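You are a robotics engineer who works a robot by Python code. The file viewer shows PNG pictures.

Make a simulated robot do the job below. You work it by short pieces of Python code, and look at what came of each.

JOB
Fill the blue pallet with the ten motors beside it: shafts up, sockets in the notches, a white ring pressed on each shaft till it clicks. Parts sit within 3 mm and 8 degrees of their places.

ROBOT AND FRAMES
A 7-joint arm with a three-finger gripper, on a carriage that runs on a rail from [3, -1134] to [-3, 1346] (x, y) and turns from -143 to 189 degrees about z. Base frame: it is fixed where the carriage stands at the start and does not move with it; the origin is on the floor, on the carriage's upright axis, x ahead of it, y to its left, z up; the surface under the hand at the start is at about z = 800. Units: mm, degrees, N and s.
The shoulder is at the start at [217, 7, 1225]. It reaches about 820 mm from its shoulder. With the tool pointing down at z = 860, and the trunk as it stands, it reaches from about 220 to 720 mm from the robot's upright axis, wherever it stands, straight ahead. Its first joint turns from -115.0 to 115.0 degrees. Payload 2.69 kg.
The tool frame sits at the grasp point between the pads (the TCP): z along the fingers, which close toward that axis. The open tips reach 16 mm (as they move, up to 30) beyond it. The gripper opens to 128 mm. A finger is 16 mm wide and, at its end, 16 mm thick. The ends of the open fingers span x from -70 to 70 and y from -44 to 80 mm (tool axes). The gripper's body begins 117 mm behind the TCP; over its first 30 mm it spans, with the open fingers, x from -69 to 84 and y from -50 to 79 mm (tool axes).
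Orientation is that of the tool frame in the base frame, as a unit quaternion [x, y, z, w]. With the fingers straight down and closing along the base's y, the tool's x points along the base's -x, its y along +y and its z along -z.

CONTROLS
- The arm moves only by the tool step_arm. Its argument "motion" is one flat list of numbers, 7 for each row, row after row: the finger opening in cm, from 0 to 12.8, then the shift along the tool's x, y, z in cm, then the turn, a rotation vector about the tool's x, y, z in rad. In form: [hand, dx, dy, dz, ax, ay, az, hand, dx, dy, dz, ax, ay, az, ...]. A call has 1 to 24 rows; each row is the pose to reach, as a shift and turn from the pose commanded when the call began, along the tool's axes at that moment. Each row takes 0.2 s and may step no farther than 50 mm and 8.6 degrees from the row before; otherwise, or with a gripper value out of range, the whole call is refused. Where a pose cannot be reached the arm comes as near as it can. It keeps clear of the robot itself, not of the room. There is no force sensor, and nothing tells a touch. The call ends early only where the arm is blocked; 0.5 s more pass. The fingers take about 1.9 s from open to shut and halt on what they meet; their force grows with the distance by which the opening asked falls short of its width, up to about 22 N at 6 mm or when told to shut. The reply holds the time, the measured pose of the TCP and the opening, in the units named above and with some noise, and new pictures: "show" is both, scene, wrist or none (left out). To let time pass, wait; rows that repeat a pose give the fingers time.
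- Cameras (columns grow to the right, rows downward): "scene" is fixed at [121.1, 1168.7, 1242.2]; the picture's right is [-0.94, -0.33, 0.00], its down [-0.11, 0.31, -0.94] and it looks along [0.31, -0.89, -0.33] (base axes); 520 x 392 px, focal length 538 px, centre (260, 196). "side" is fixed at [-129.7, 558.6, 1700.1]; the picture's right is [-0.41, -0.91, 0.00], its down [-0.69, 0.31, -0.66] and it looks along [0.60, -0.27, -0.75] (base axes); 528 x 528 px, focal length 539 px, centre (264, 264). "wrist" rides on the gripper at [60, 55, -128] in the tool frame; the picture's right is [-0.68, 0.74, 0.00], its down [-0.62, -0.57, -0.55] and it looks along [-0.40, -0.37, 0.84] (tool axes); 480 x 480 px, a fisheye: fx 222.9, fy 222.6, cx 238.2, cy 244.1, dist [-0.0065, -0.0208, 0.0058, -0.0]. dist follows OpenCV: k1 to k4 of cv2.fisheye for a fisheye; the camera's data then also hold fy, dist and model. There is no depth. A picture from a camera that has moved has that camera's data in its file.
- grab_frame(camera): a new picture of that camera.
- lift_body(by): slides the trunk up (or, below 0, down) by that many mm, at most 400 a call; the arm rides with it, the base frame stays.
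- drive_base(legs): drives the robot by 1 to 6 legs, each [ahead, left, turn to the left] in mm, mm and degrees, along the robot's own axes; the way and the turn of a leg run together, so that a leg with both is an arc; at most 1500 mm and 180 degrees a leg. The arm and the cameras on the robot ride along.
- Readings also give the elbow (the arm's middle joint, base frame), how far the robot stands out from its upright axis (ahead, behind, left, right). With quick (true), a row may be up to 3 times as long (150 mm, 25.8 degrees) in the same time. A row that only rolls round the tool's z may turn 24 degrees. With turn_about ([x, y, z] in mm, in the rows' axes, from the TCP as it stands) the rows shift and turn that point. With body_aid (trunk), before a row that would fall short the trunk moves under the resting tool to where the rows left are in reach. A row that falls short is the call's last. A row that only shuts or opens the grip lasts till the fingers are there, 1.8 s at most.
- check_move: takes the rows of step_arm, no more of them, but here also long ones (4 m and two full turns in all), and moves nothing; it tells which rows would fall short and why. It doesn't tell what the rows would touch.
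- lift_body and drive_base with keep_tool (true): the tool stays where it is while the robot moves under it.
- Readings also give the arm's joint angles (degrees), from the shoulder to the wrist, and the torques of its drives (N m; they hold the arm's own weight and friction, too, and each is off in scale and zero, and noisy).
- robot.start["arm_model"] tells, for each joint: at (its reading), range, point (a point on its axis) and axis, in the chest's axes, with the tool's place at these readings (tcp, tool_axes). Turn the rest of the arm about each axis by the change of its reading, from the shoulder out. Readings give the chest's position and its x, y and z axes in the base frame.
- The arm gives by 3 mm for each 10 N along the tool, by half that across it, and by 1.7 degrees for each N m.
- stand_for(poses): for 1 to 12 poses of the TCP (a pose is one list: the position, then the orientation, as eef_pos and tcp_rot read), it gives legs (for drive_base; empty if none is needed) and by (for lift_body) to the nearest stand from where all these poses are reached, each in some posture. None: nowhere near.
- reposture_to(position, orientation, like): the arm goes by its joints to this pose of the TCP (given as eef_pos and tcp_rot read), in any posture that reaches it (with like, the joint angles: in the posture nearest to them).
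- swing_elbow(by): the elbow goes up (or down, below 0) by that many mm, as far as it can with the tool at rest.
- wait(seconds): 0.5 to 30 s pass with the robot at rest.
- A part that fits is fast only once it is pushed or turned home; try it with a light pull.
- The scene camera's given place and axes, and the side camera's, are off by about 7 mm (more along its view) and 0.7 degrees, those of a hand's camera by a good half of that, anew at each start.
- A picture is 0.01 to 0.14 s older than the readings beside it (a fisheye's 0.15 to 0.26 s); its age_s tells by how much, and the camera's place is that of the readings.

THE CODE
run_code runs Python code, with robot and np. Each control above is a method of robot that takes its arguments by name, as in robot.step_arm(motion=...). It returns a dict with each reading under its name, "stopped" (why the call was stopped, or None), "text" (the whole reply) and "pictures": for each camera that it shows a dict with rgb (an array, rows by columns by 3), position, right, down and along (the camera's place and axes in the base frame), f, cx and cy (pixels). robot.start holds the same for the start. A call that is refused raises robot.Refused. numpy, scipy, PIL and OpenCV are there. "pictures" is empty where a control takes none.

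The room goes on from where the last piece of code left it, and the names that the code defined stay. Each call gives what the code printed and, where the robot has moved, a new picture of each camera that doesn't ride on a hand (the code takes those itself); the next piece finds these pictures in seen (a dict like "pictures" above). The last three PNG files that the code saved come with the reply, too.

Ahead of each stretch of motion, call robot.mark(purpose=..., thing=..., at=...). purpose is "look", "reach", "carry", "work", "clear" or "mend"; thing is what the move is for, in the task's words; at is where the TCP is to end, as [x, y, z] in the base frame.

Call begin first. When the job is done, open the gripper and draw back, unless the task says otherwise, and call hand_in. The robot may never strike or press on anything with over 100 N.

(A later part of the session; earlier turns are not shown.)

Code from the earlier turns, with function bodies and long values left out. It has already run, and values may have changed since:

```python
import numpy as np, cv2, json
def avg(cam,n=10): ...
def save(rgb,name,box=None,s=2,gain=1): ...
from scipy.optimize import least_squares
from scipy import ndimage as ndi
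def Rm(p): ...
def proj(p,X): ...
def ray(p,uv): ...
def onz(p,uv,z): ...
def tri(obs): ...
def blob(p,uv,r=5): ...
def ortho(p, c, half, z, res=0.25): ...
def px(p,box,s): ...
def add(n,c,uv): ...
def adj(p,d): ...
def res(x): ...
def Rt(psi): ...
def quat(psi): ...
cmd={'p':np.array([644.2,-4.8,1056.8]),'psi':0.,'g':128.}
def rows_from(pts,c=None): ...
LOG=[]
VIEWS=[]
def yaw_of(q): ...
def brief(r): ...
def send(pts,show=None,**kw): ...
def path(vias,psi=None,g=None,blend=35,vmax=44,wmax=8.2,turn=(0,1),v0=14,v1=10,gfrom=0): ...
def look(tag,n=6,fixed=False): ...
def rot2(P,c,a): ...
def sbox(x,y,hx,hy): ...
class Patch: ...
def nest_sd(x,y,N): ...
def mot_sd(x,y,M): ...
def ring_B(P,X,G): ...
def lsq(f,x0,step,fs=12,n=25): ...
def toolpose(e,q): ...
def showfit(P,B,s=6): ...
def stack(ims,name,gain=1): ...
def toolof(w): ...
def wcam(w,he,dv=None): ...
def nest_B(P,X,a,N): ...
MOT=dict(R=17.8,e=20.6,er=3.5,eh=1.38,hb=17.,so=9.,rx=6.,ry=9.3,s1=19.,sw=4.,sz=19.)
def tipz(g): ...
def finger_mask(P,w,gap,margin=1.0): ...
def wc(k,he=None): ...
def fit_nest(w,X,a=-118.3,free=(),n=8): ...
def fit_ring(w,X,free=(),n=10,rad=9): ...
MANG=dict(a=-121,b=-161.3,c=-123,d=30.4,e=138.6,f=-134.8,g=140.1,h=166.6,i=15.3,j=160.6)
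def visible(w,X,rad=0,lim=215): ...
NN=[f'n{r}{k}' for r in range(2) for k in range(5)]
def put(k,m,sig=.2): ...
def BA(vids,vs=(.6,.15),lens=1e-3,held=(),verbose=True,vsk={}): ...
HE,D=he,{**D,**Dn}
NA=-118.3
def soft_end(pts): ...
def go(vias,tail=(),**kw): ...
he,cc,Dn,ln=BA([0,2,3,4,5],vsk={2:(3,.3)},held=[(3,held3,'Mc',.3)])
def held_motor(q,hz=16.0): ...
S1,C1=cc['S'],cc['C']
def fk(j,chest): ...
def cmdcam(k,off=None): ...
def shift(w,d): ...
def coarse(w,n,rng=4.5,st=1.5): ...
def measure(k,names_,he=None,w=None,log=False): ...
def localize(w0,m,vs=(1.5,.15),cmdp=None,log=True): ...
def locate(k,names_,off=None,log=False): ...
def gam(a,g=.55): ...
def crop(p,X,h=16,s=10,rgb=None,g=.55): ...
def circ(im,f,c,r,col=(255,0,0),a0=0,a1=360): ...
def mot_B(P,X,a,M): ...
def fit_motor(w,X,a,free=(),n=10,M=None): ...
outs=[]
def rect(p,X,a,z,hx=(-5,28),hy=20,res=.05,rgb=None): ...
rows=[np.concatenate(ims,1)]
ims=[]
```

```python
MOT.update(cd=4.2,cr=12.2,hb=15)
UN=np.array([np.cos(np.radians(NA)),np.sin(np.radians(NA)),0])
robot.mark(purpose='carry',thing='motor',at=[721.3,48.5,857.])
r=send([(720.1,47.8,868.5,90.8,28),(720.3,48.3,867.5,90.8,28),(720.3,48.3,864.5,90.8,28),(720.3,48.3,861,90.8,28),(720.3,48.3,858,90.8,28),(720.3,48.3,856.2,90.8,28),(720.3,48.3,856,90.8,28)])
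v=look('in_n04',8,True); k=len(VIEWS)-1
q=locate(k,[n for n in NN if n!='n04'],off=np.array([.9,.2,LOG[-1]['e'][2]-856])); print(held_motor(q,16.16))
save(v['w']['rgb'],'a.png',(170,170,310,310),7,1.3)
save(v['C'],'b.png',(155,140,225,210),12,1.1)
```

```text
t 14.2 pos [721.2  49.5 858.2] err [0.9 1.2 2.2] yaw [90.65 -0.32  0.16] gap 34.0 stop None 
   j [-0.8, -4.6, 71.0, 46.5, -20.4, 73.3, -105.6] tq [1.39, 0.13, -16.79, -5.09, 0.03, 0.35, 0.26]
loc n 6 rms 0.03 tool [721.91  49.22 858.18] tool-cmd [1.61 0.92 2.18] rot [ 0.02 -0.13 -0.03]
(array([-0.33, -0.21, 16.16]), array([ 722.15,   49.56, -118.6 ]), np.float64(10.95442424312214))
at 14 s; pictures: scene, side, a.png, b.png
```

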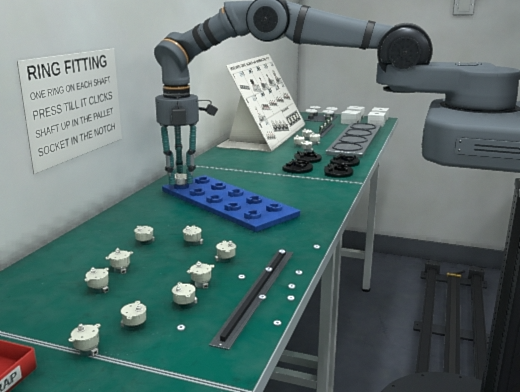

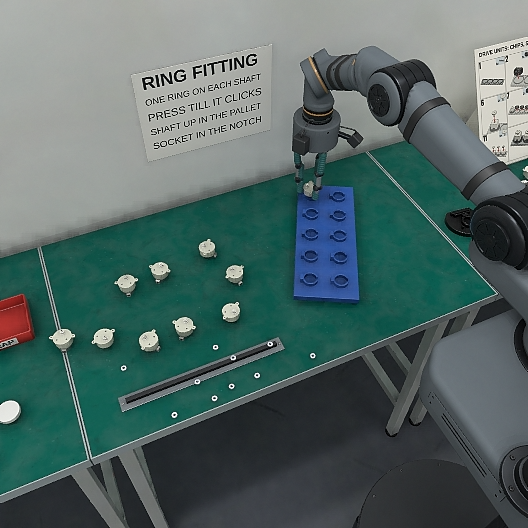

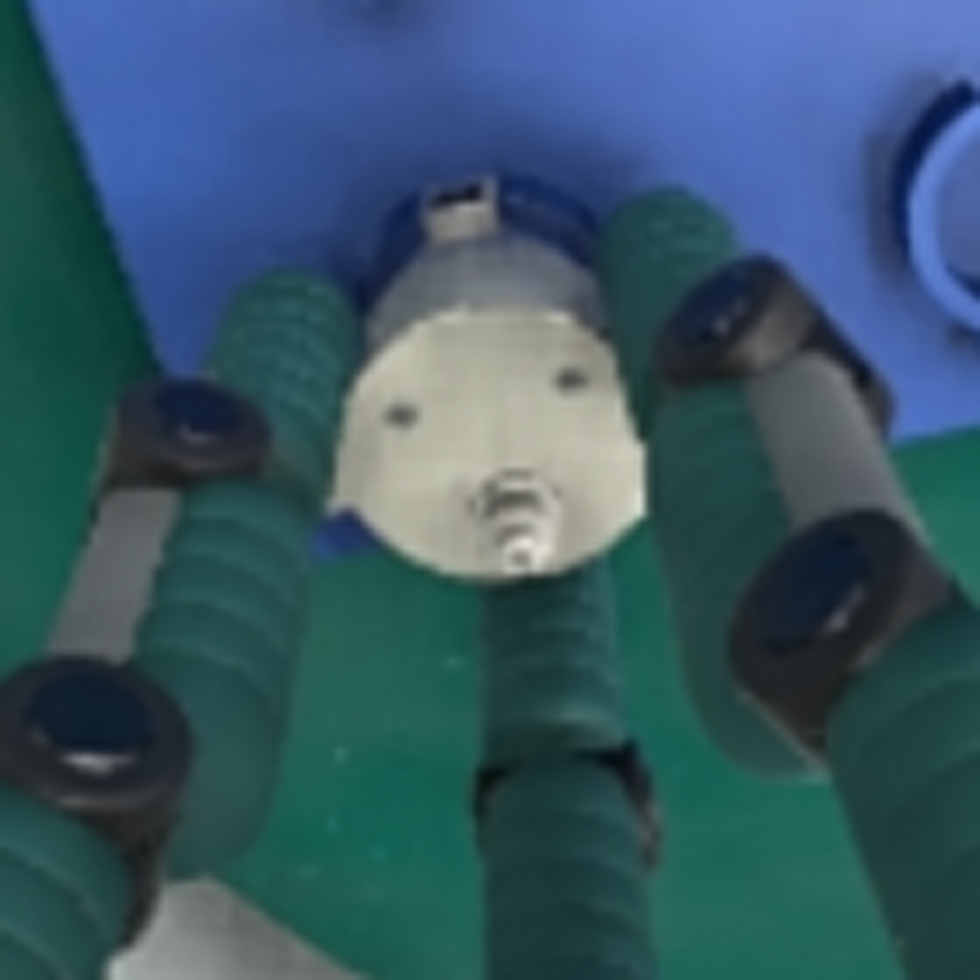

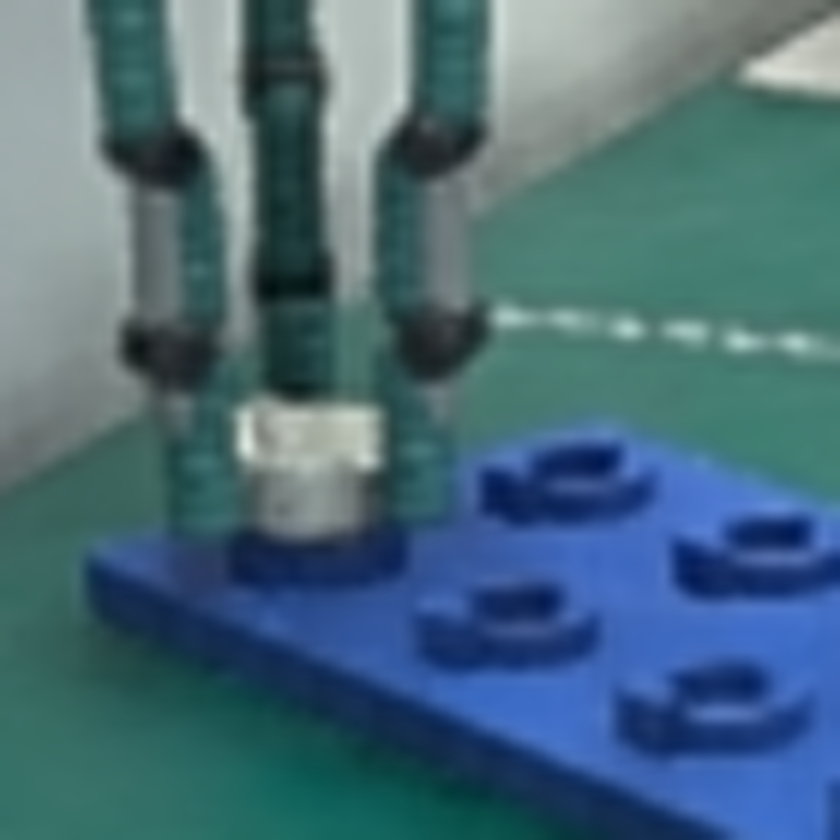

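```python
ZM=D['Mc'][2]; outs=[]
for k in 'abdefghij':
    X=(D[f'm{k}0']+D[f'm{k}1'])/2; X[2]=ZM
    x,s,im=fit_motor(S1,X,MANG[k]); x2,s2,im2=fit_motor(C1,X,MANG[k]); print(k,X[:2],MANG[k],'side',x,round(s,1),'scene',x2,round(s2,1))
    D['M'+k]=np.array([x[0]*.7+x2[0]*.3,x[1]*.8+x2[1]*.2,ZM]); MANG[k]=x[2]*.7+x2[2]*.3
for kk,q in ((3,cc[3]),(4,cc[4])):
    for k in 'abd':
        x,s,im=fit_motor(q,D['M'+k],MANG[k]); print(kk,k,D['M'+k],x,s)
```

```text
a [654.48 337.8 ] -121 side [ 654.47  338.09 -123.19] 22.0 scene [ 654.42  337.72 -121.75] 11.0
b [564.1  308.83] -161.3 side [ 563.61  309.16 -162.46] 24.0 scene [ 563.95  308.81 -162.06] 16.9
d [473.88 353.63] 30.4 side [473.41 353.52  30.58] 23.3 scene [473.79 353.2   31.04] 16.3
e [478.95 449.36] 138.6 side [478.91 449.54 138.84] 24.0 scene [479.49 448.81 138.  ] 24.3
f [474.36 521.78] -134.8 side [ 474.23  521.65 -136.01] 22.3 scene [ 474.27  521.39 -134.94] 13.8
g [635.94 450.51] 140.1 side [635.88 450.67 139.63] 24.3 scene [636.15 450.76 141.68] 21.8
h [630.84 523.78] 166.6 side [630.77 523.95 167.41] 23.6 scene [631.1  523.67 168.41] 19.9
i [515.95 598.34] 15.3 side [515.98 598.13  15.91] 24.4 scene [516.02 598.26  14.69] 11.2
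j [546.81 669.95] 160.6 side [547.12 669.98 161.84] 29.0 scene [546.91 670.05 162.63] 20.7
3 a [654.45 338.01 826.73] [ 655.33  338.39 -119.78] 23.197456732817834
3 b [563.71 309.09 826.73] [ 564.79  308.54 -159.32] 23.835578218913312
3 d [473.52 353.46 826.73] [473.01 353.98  32.16] 26.332054182230483
4 a [654.45 338.01 826.73] [ 655.16  337.61 -122.37] 13.149162810663958
4 b [563.71 309.09 826.73] [ 564.25  308.51 -161.95] 9.830541200446769
4 d [473.52 353.46 826.73] [473.56 353.84  31.01] 6.925507941242577
at 14 s; pictures: none, as the robot has not moved
```

```python
OFF=np.array([1.0,0.3,1.2]); PLACED={}
def release(g=48):
    robot.mark(purpose='clear',thing='motor',at=[float(cmd['p'][0]),float(cmd['p'][1]),900.])
    return send([(*cmd['p'],cmd['psi'],g)])
def pick_motor(k,psi,zt=900,g=50):
    X=D['M'+k]; T=np.array([X[0],X[1],844.5])-OFF; p0=cmd['p']
    robot.mark(purpose='reach',thing='motor',at=[float(X[0]),float(X[1]),844.5])
    vias=([(p0[0],p0[1],zt+6)] if p0[2]<zt-5 else [])+[(T[0],T[1],zt),T]
    L=np.linalg.norm(np.diff(np.array([p0]+vias),axis=0),axis=1)
    a=(L[0]*.8/L.sum() if len(vias)==3 else 0); b=1-L[-1]*.8/L.sum()
    pts=path(vias,psi=psi,g=g,turn=(a,b),blend=22,v1=5)+[(*T,psi,28)]
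    while len(pts)>24: n=len(pts)//2; send(pts[:n]); pts=pts[n:]
    return send(pts)
def held(k=None,a=None):
    k=len(VIEWS)-1 if k is None else k; q=cmdcam(k); e,R=q['tool']; X=e+R[:,2]*HZ; x,s,im=fit_motor(q,X,cmd['psi']-210 if a is None else a)
    print('held off',R.T@(np.array([x[0],x[1],X[2]])-e),'angle-psi',round(x[2]-VIEWS[k]['psi'],1),'res',round(s,1)); return x
HZ=17.8
PLACED['n04']='c'; D['Qn04']=np.array([722.15,49.56,842.0]); MANG['n04']=-118.6
release(50)
r=pick_motor('b',-162.1+210)
v=look('grip_b',6); held()
save(v['w']['rgb'],'a.png',(170,170,310,310),6,1.3)
```

```text
t 15.0 pos [720.5  48.6 856.4] err [0.2 0.3 0.4] yaw [90.49  0.08 -0.08] gap 50.5 stop None 
   j [-0.9, -4.5, 71.6, 45.5, -20.9, 74.4, -105.9] tq [0.3, 0.07, -18.98, -6.31, 0.18, 0.15, 0.23]
t 18.9 pos [562.6 308.8 843.9] err [-0.1  0.   0.6] yaw [47.8  -0.09 -0.21] gap 33.7 stop None 
   j [-21.9, -13.3, 57.1, 83.4, -12.2, 46.0, -24.3] tq [0.86, 0.13, -16.69, -5.31, 0.27, 0.17, 0.2]
held off [ 0.02 -0.3  17.8 ] angle-psi -212.3 res 12.9
at 19 s; pictures: scene, side, a.png
```

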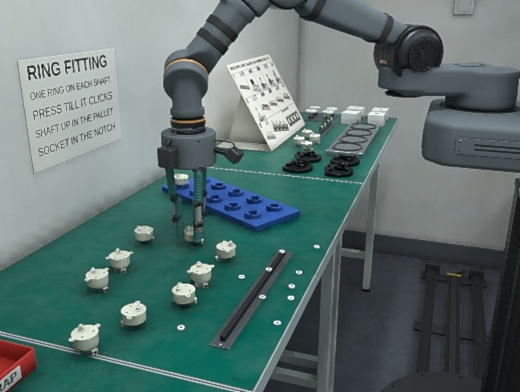

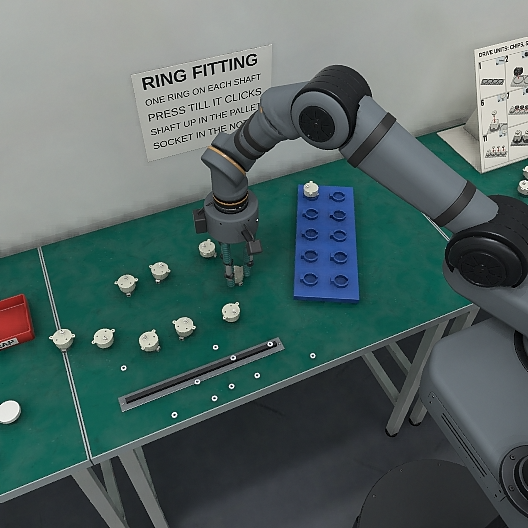

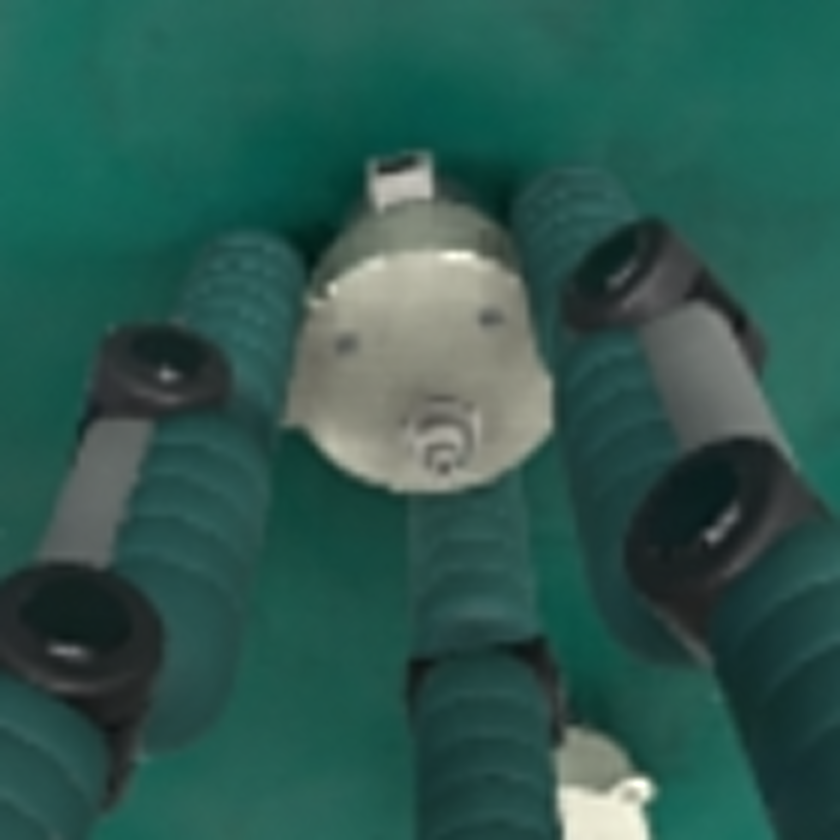

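```python
CD=5.0
def refs(skip=()): return [n for n in NN if n not in PLACED and n not in skip]
def carry(n,psi,zt=908,zh=875,off=None,g=None):
    off=OFF if off is None else off; X=D[n]-CD*UN; T=np.array([X[0],X[1],zh])-off; p0=cmd['p']
    robot.mark(purpose='carry',thing='motor',at=[float(X[0]),float(X[1]),859.5])
    vias=[(p0[0],p0[1],zt),(T[0],T[1],zt),T]; L=np.linalg.norm(np.diff(np.array([p0]+vias),axis=0),axis=1)
    return go(vias,psi=psi,turn=(L[0]*.7/L.sum(),1-L[-1]*.8/L.sum()),blend=22)
def check_over(n,a0=NA,pic=True):
    v=look('over_'+n,6); k=len(VIEWS)-1; q=locate(k,refs([n])); e,R=q['tool']; X=e+R[:,2]*HZ
    x,s,im=fit_motor(q,X,a0); d=(D[n]-CD*UN)[:2]-x[:2]; da=NA-x[2]
    print('held',R.T@(np.array([x[0],x[1],X[2]])-e),'res',round(s,1),'-> shift',d,'turn',round(da,1))
    if pic: save(v['w']['rgb'],'a.png',(120,100,360,340),4,1.3)
    return d,da
r=carry('n14',92.8)
d,da=check_over('n14')
```

```text
t 21.9 pos [691.   -6.1 873.3] err [ 0.5  1.3 -0.5] yaw [92.59 -0.33 -0.15] gap 33.7 stop None 
   j [6.3, -7.7, 60.5, 66.6, -16.8, 61.6, -107.6] tq [0.54, 0.19, -17.98, -6.14, 0.23, 0.13, 0.24]
loc n 5 rms 0.04 tool [692.16  -6.91 872.4 ] tool-cmd [ 1.7   0.45 -1.4 ] rot [-0.04 -0.32 -0.09]
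held [-0.19 -0.26 17.8 ] res 11.9 -> shift [-1.06 -0.35] turn 0.0
at 22 s; pictures: scene, side, a.png
```

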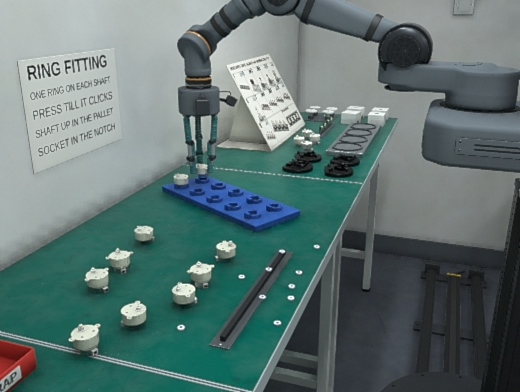

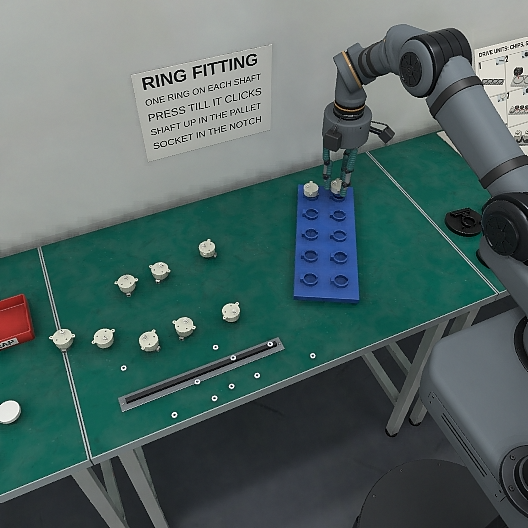

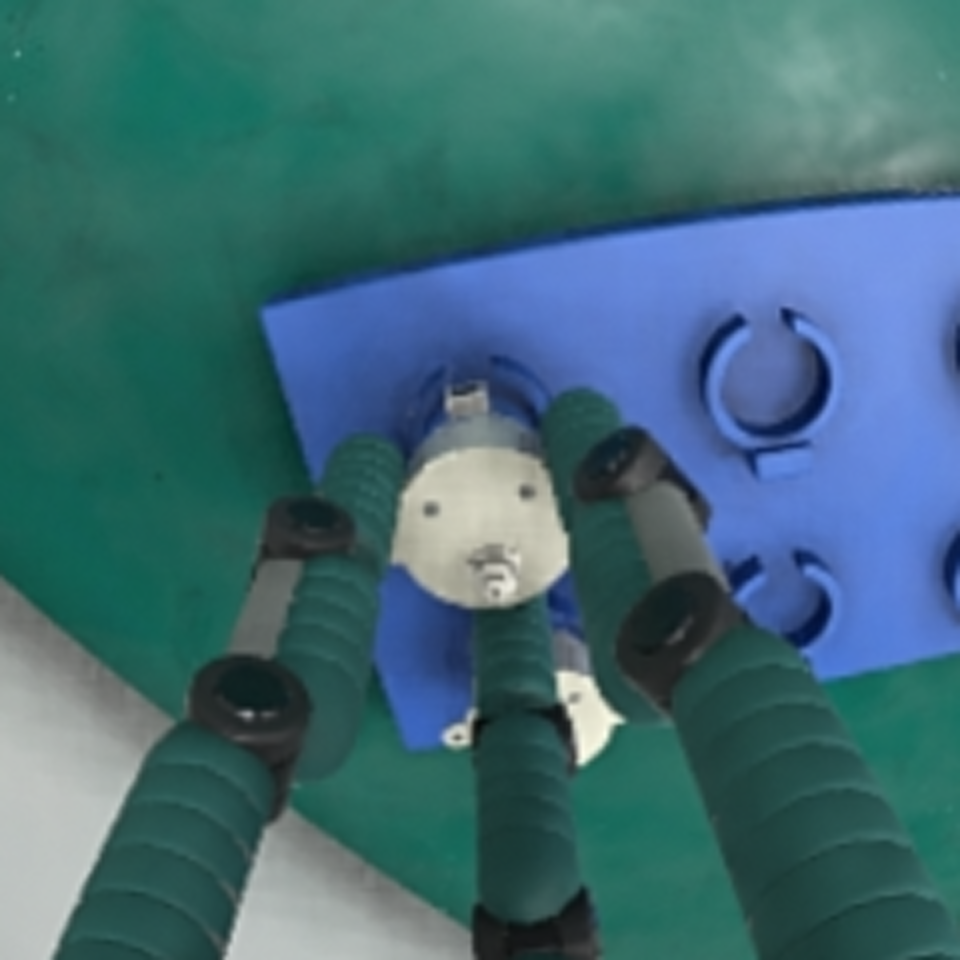

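```python
def seat(n,d,da,z=859.0):
    p0=cmd['p'].copy(); x,y=p0[0]+d[0],p0[1]+d[1]; ps=cmd['psi']+da
    zs=[p0[2]-2,p0[2]-5.5,p0[2]-9.5,z+1.8,z+.2,z]
    r=send([(x,y,zz,ps,28) for zz in zs])
    v=look('in_'+n,6); k=len(VIEWS)-1; q=locate(k,refs([n]),off=np.array([1.2,.4,LOG[-1]['e'][2]-z])); e,R=q['tool']; X=e+R[:,2]*HZ
    x,s,im=fit_motor(q,X,NA); dd=x[:2]-D[n][:2]
    print('motor top z',X[2].round(1),'along',(-dd@UN[:2]).round(2),'across',np.cross(UN[:2],dd).round(2),'angle',round(x[2],1))
    D['Q'+n]=np.array([x[0],x[1],842.0]); MANG[n]=x[2]
    save(v['w']['rgb'],'a.png',(170,170,310,310),6,1.3); return X[2]
seat('n14',d,da)
```

```text
t 23.2 pos [690.7  -7.9 859.9] err [ 1.3 -0.2  0.9] yaw [93.   -0.25 -0.07] gap 33.7 stop None 
   j [6.4, -7.8, 61.9, 67.0, -16.1, 59.4, -107.4] tq [0.87, -0.04, -17.28, -5.4, 0.34, 0.07, 0.27]
loc n 5 rms 0.03 tool [690.81  -6.83 859.24] tool-cmd [1.42 0.88 0.24] rot [-0.05 -0.24  0.34]
motor top z 841.4 along 5.22 across -0.51 angle -118.0
at 23 s; pictures: scene, side, a.png
```

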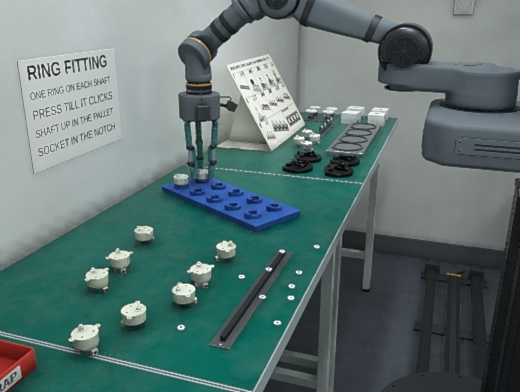

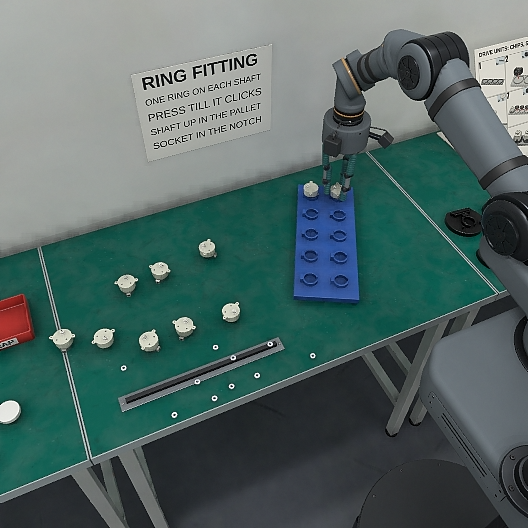

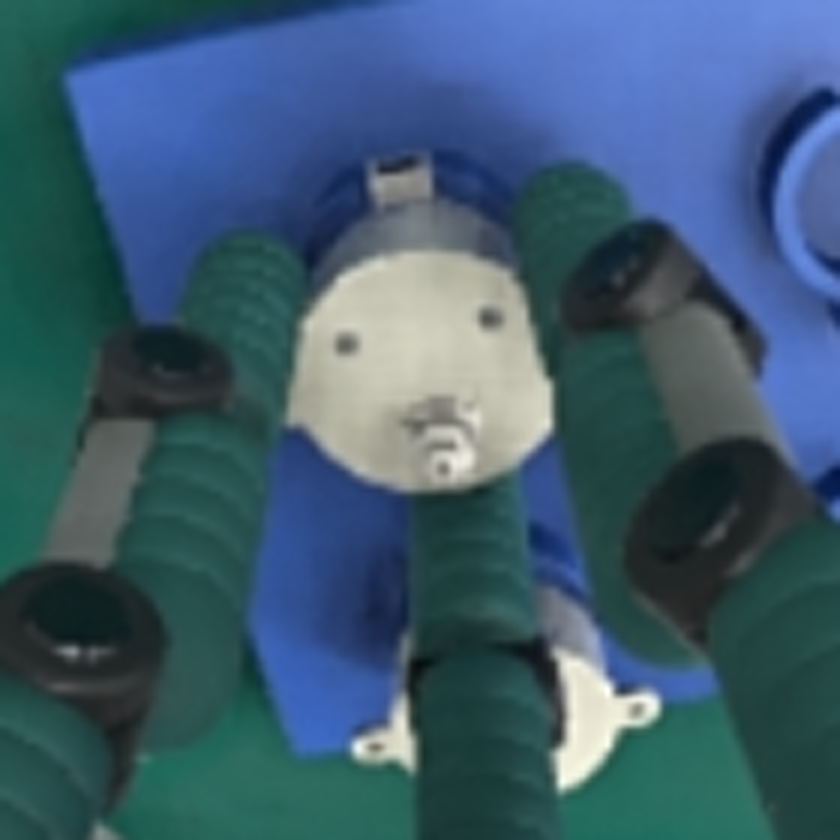

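```python
PLACED['n14']='b'
ims=[]
for k in (3,5,9,10,12):
    im,f=crop(VIEWS[k]['w'],VIEWS[k]['w']['position']+100*ray(VIEWS[k]['w'],np.array([243.5,243.])),10,14,g=1.2); ims.append(im)
rows=[np.concatenate(ims,1)]; ims=[]
for q,n in ((cc[4],'Mc'),(cc[4],'Md'),(cc[3],'Md'),(cc[4],'Mb'),(cmdcam(10),'Ma')):
    a=np.radians(MANG[n[1]]); X=D[n]-9*np.array([np.cos(a),np.sin(a),0])+[0,0,4]
    im,f=crop(q,X,10,14,g=1.5); ims.append(im)
rows.append(np.concatenate(ims,1)); ims=[]
for n in ('Mj','Mh','Me','Mg','Mi'):
    a=np.radians(MANG[n[1]]); X=D[n]-9*np.array([np.cos(a),np.sin(a),0])+[0,0,4]
    im,f=crop(C1,X,7,20,g=1.5)
    for z in (0,5,10): cv2.circle(im,tuple(np.round(f(X+[0,0,z-4])).astype(int)),2,(255,0,0),-1)
    ims.append(im)
rows.append(np.concatenate(ims,1)); ims=[]
for n in ('r0','r9','r8','r1','r2'):
    im,f=crop(C1,D[n],7,20,g=1); circ(im,f,D[n],5.1); ims.append(im)
rows.append(np.concatenate(ims,1))
stack(rows,'a.png')
```

```text
at 23 s; pictures: a.png
```

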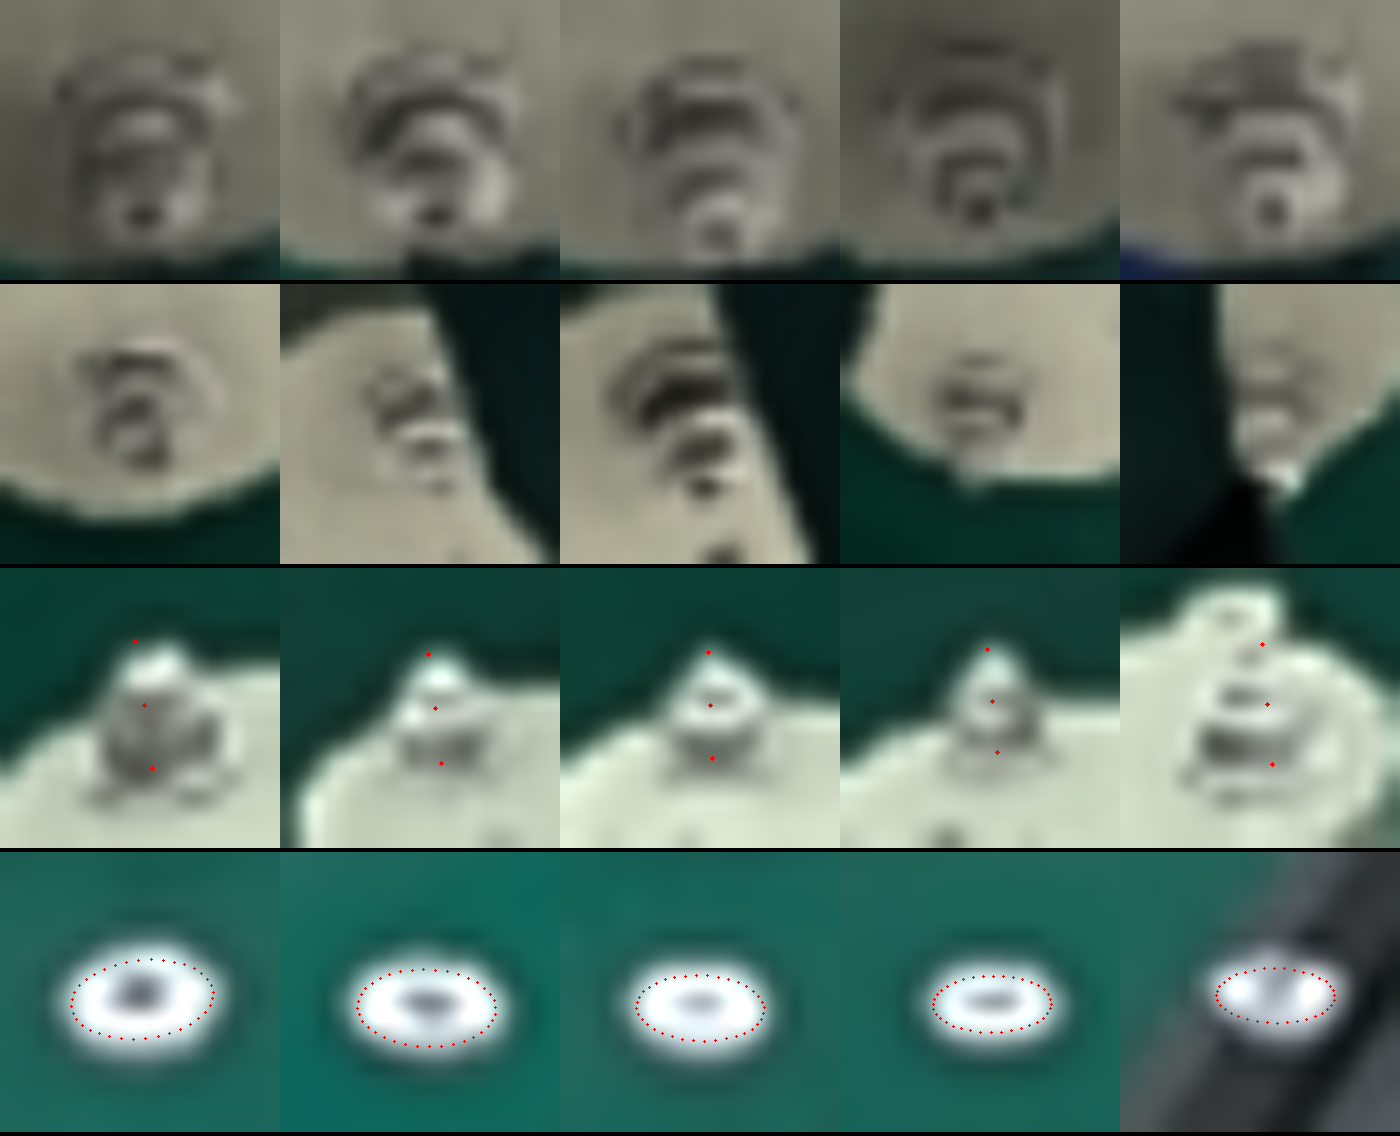

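```python
def dot(p,uv,rad=1.6,sig=.9):
    u,v=np.round(uv).astype(int); a=np.asarray(p['rgb'],np.float32).mean(2)[v-8:v+9,u-8:u+9]; s=10
    b=cv2.resize(a,None,fx=s,fy=s,interpolation=cv2.INTER_CUBIC); g=ndi.gaussian_laplace(b,sig*s)
    yy,xx=np.mgrid[:b.shape[0],:b.shape[1]]; U=u-8+(xx+.5)/s-.5; V=v-8+(yy+.5)/s-.5
    g[np.hypot(U-uv[0],V-uv[1])>rad]=-1e9; i=np.argmax(g); return np.array([U.flat[i],V.flat[i]]),g.flat[i]*s*s
SH=[]
def shaft_obs(q,X,a,tag):
    x,s,im=fit_motor(q,X,a); C=np.array([x[0],x[1],X[2]]); a=np.radians(x[2]); u=np.array([np.cos(a),np.sin(a),0]); v=np.array([-u[1],u[0],0])
    g=proj(q,C-8.3*u+[0,0,8.5]); uv,st=dot(q,g); Y=onz(q,uv,C[2]+8.5)-C; dd=ray(q,uv); dd=dd/dd[2]
    print(tag,'uv-guess',uv-g,'str',round(st,1),'at 8.5:',(Y@u).round(2),(Y@v).round(2),'slope',(dd@u).round(2),(dd@v).round(2)); SH.append((Y@u,Y@v,dd@u,dd@v,tag))
shaft_obs(cc[3],np.array([453.75,275,ZM]),-122.6,'c3')
for k in (5,): q=cmdcam(k); shaft_obs(q,q['tool'][0]-[0,0,16.16],-118,f'c{k}')
for k in (10,11,12): q=cmdcam(k); shaft_obs(q,q['tool'][0]-[0,0,17.5],VIEWS[k]['psi']-211,f'b{k}')
shaft_obs(cc[4],np.array([454.7,273.2,ZM]),-123,'c4'); shaft_obs(cc[2],np.array([454.7,273.2,ZM]),-123,'c2')
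shaft_obs(cc[4],D['Md'],31,'d4'); shaft_obs(cc[3],D['Md'],31,'d3'); shaft_obs(cc[2],D['Md'],31,'d2')
A=[];b=[]
for yu,yv,su,sv,t in SH: A+=[[1,-su],[0,-sv]]; b+=[yu,yv]
A=np.array(A);b=np.array(b); s=least_squares(lambda x:A@x-b,[-8,0],loss='soft_l1',f_scale=.2); print('so, dh',s.x,s.fun)
```

```text
c3 uv-guess [ 0.25 -0.47] str 28.8 at 8.5: -7.93 -0.27 slope 0.67 -0.12
c5 uv-guess [-0.23 -0.25] str 33.9 at 8.5: -8.04 0.11 slope 0.66 -0.13
b10 uv-guess [0.56 0.13] str 28.3 at 8.5: -8.49 -0.39 slope 0.67 -0.09
b11 uv-guess [0.17 0.03] str 31.1 at 8.5: -8.35 -0.12 slope 0.66 -0.1
b12 uv-guess [0.04 0.03] str 33.9 at 8.5: -8.34 -0.02 slope 0.66 -0.1
c4 uv-guess [0.37 0.65] str 37.0 at 8.5: -9.06 -0.22 slope 0.48 -0.06
c2 uv-guess [0.25 0.98] str 24.0 at 8.5: -9.39 -0.03 slope 0.47 -0.07
d4 uv-guess [-0.69 -1.42] str 27.7 at 8.5: -9.97 -1.47 slope -0.66 -0.43
d3 uv-guess [-0.79  0.77] str 39.6 at 8.5: -7.21 -0.36 slope -0.98 -0.56
d2 uv-guess [-0.81 -1.34] str 24.6 at 8.5: -9.82 -1.58 slope -0.65 -0.42
so, dh [-9.1  -1.09] [-0.44  0.14 -0.34 -0.25  0.12  0.29 -0.02  0.01 -0.04 -0.09  0.49  0.16  0.8  -0.04  0.15  1.   -2.96 -0.26  0.01  1.11]
at 23 s; pictures: none, as the robot has not moved
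```

```python
OFF=np.array([1.0,0.4,0.6])
X=D['r5']; T=np.array([X[0],X[1],841.])-OFF
print(robot.check_move(motion=rows_from([(T[0],T[1],826,92,16)]))['text'])
release(46); p0=cmd['p']
robot.mark(purpose='reach',thing='white ring',at=[float(X[0]),float(X[1]),828.])
r=go([(p0[0],p0[1],900),(T[0],T[1],885),T],psi=92,g=16,gfrom=60,blend=22)
v=look('over_r5',8,True); k=len(VIEWS)-1
save(v['w']['rgb'],'a.png',(180,150,300,270),8,1.3)
save(v['w']['rgb'],'b.png',None,2,1.2)
```

```text
every row is in reach
t 24.0 pos [690.6  -7.1 859.3] err [1.2 0.6 0.3] yaw [93.   -0.   -0.16] gap 46.4 stop None 
   j [6.3, -7.7, 62.5, 65.9, -16.6, 60.5, -107.6] tq [0.71, 0.05, -18.33, -5.95, 0.24, 0.08, 0.25]
t 28.0 pos [328.1 243.9 841. ] err [0.2 0.3 0.6] yaw [91.94  0.08 -0.24] gap 15.9 stop None 
   j [-12.0, -49.4, 38.6, 141.4, 1.8, 0.3, -32.5] tq [0.46, 0.57, -11.11, -2.13, 0.16, 0.12, 0.25]
at 28 s; pictures: scene, side, a.png, b.png
```

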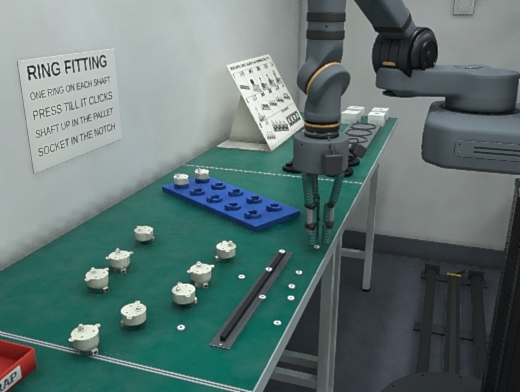

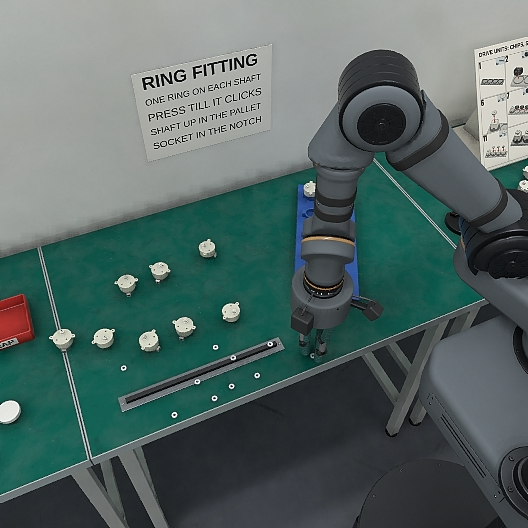

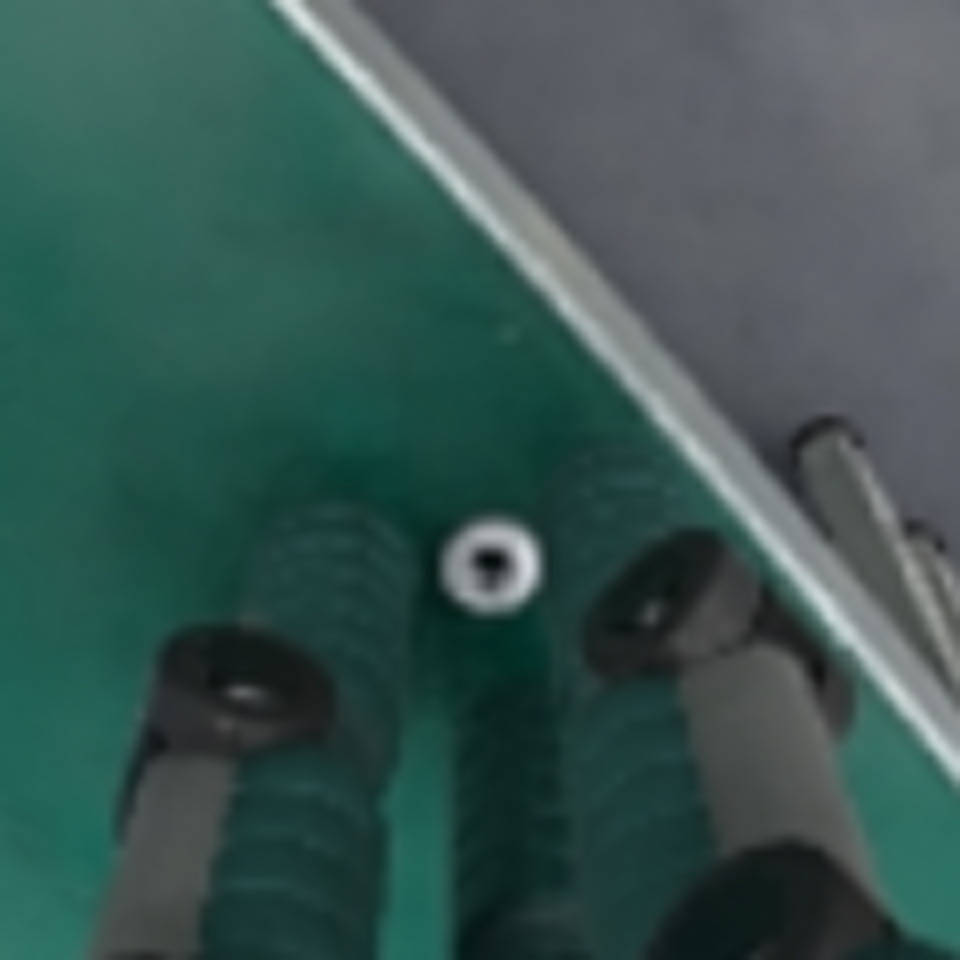

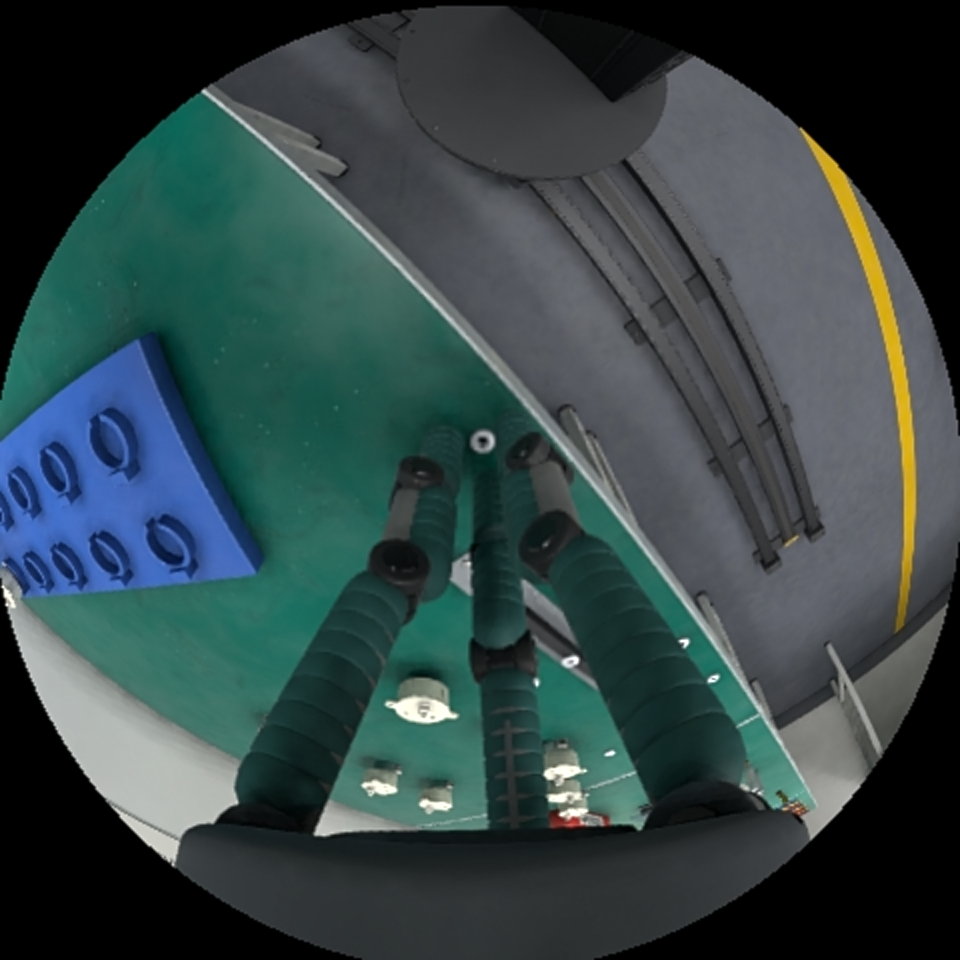

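```python
k=len(VIEWS)-1
q=locate(k,['n10','n00','n11','n01','Md','r5'],log=True)
outs=[]
for fr in ([],['ro','ri','h']):
    x,s,im=fit_ring(q,D['r5'],fr,rad=7.5,n=20); print(x,s,x[:2]-q['tool'][0][:2]); outs.append(cv2.resize(im,None,fx=3,fy=3))
stack(outs,'a.png')
e,R=q['tool']
im,f=crop(q,e-[0,0,30],32,14,g=1); im=np.ascontiguousarray(np.clip((im-10)*3.5,0,255))
for a in (90,210,330):
    c=e+R@np.array([16*np.cos(np.radians(a)),16*np.sin(np.radians(a)),29]); circ(im,f,c,8)
save(im,'b.png',None,1)
im,f=crop(C1,e-[0,0,30],22,18,rgb=VIEWS[k]['C'],g=.9)
for a in (90,210,330):
    c=e+R@np.array([16*np.cos(np.radians(a)),16*np.sin(np.radians(a)),29]); circ(im,f,c,8)
circ(im,f,D['r5'],5)
save(im,'c.png',None,1,1.3)
```

```text
n10 [-0.03  0.01] [-114.53] 5.6 | n00 [ 0.15 -0.02] [-116.45] 6.0 | n01 [ 0.11 -0.06] [-114.76] 5.9 | 
loc n 3 rms 0.03 tool [329.08 243.37 839.49] tool-cmd [ 1.13 -0.19 -0.91] rot [-0.03  0.09  0.05]
[329.26 244.01] 8.913008572834693 [0.18 0.64]
[329.25 243.99   5.21   2.24   4.04] 8.210547320424961 [0.17 0.61]
at 28 s; pictures: a.png, b.png, c.png
```

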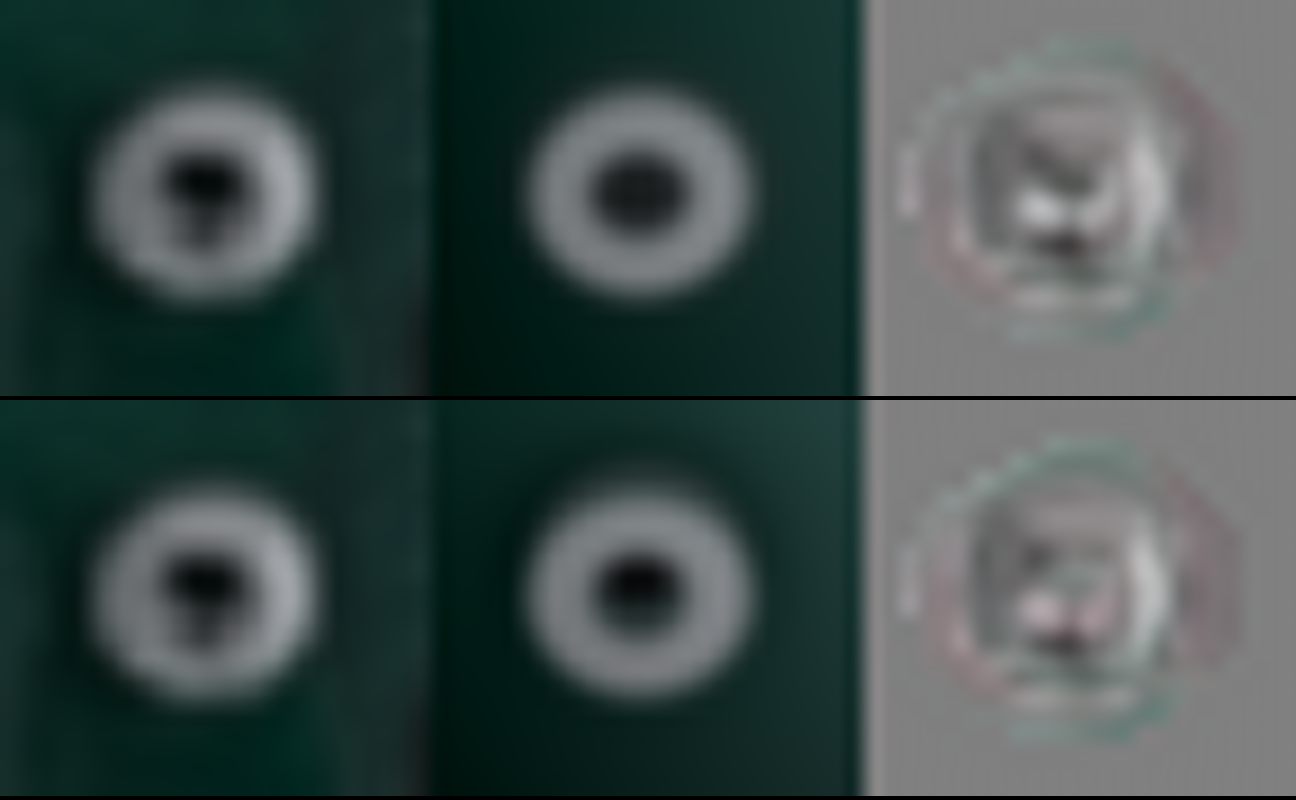

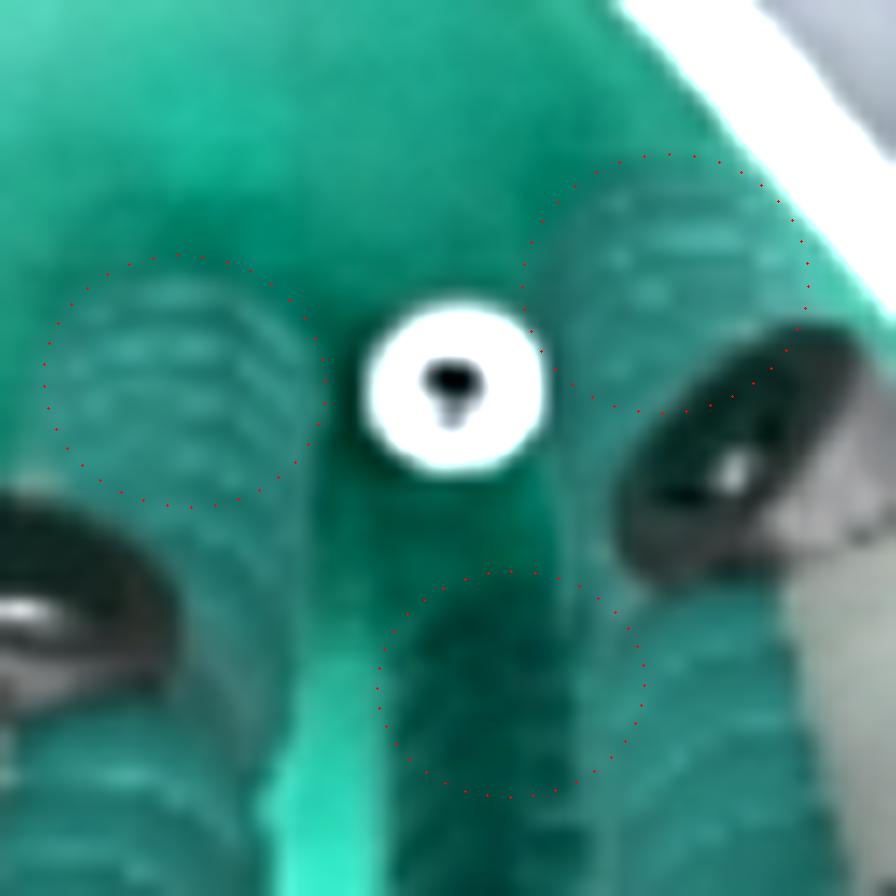

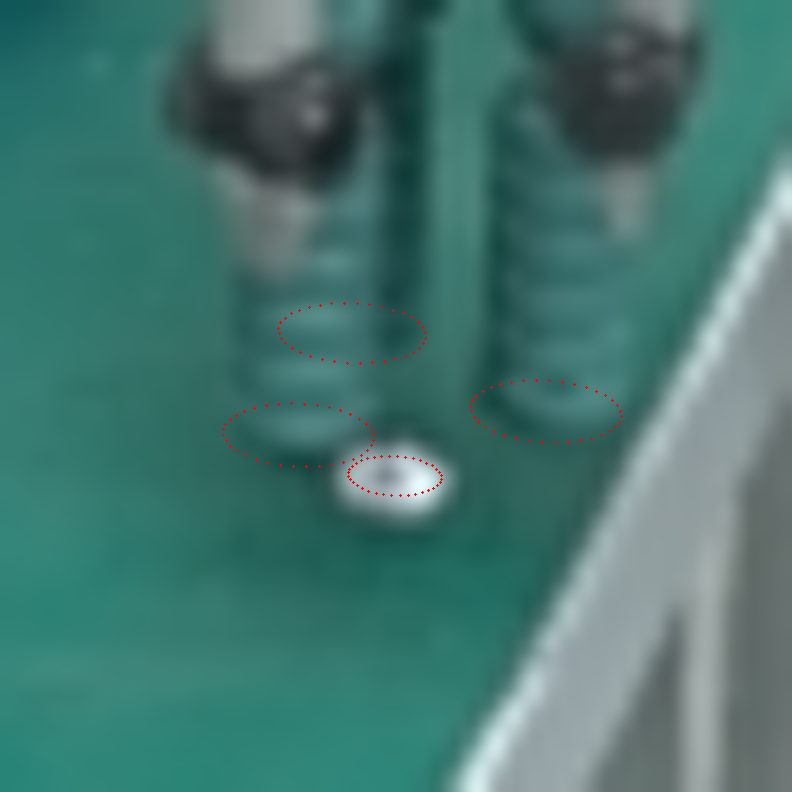

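```python
p0=cmd['p'].copy(); x,y=p0[0]+.2,p0[1]+.6
r=send([(x,y,z,92,16) for z in (837,832.5,829.5,827.8,827.1,827)])
v=look('at_r5',8,True); k=len(VIEWS)-1
q=locate(k,['n10','n00','n11','n01'],log=True)
x,s,im=fit_ring(q,D['r5'],rad=7); print(x,s,x[:2]-q['tool'][0][:2])
save(v['w']['rgb'],'a.png',(205,190,275,260),12,2)
```

```text
t 29.4 pos [328.4 245.4 827.8] err [0.3 1.2 0.8] yaw [91.94  0.08 -0.08] gap 15.9 stop None 
   j [-7.1, -56.0, 41.9, 138.0, 2.7, 0.5, -31.8] tq [0.42, 0.73, -10.02, -2.35, 0.26, 0.14, 0.3]
n10 [-0.11  0.08] [-113.84] 5.8 | n00 [0.07 0.01] [-116.75] 6.5 | n01 [ 0.04 -0.05] [-114.89] 6.2 | 
loc n 3 rms 0.04 tool [329.52 243.73 828.16] tool-cmd [ 1.38 -0.43  1.16] rot [-0.07  0.04  0.09]
[329.05 243.58] 12.162521792869047 [-0.47 -0.15]
at 29 s; pictures: scene, side, a.png
```

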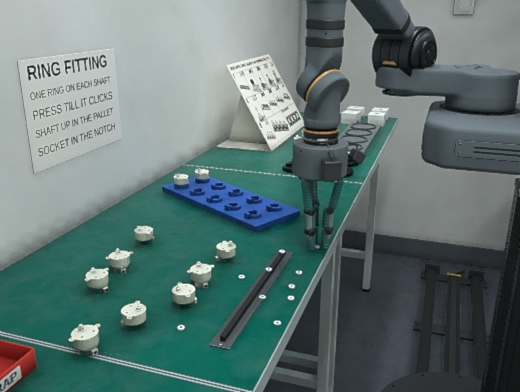

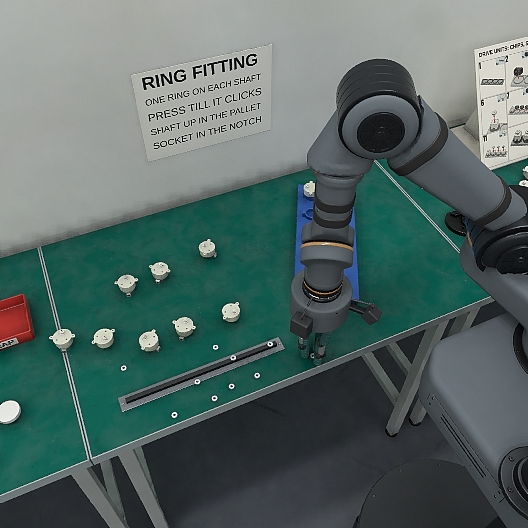

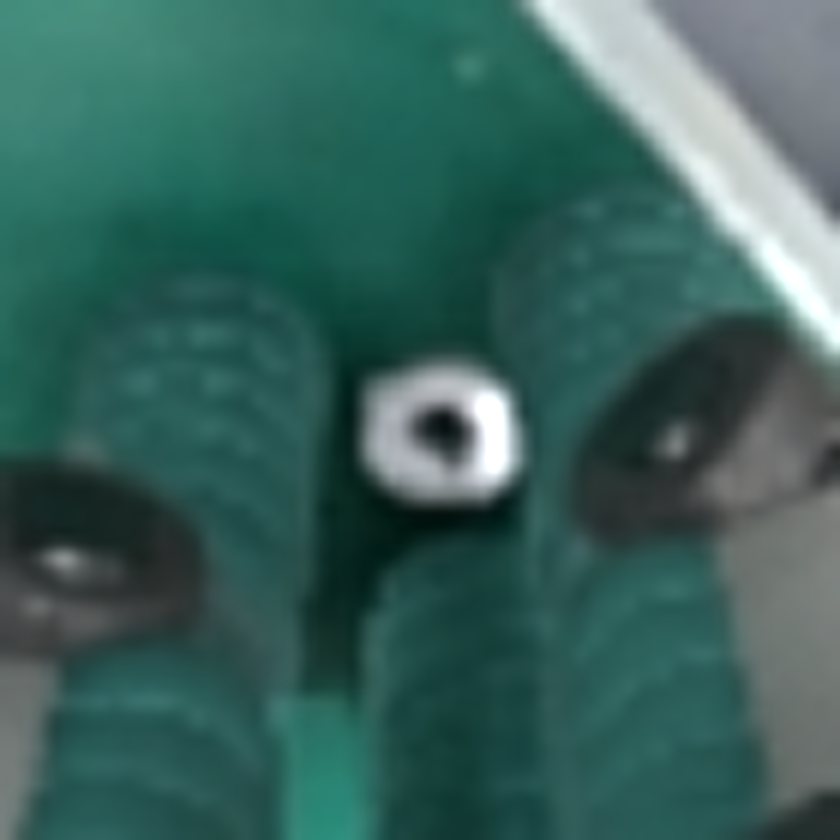

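```python
p0=cmd['p'].copy()
r=send([(*p0,92,3)])
v=look('grip_r5',8,True); k=len(VIEWS)-1
q=locate(k,['n10','n00','n11','n01'])
save(v['w']['rgb'],'a.png',(205,190,275,260),12,2)
```

```text
t 30.1 pos [330.4 243.7 827.3] err [ 2.3 -0.5  0.3] yaw [91.94  0.08 -0.08] gap 9.9 stop None 
   j [-7.0, -56.0, 41.9, 137.9, 2.7, 0.3, -31.7] tq [1.03, -0.21, -10.61, -1.91, 0.27, 0.25, 0.22]
loc n 3 rms 0.02 tool [330.47 244.31 827.26] tool-cmd [2.33 0.15 0.26] rot [-0.03  0.05  0.06]
at 30 s; pictures: scene, side, a.png
```

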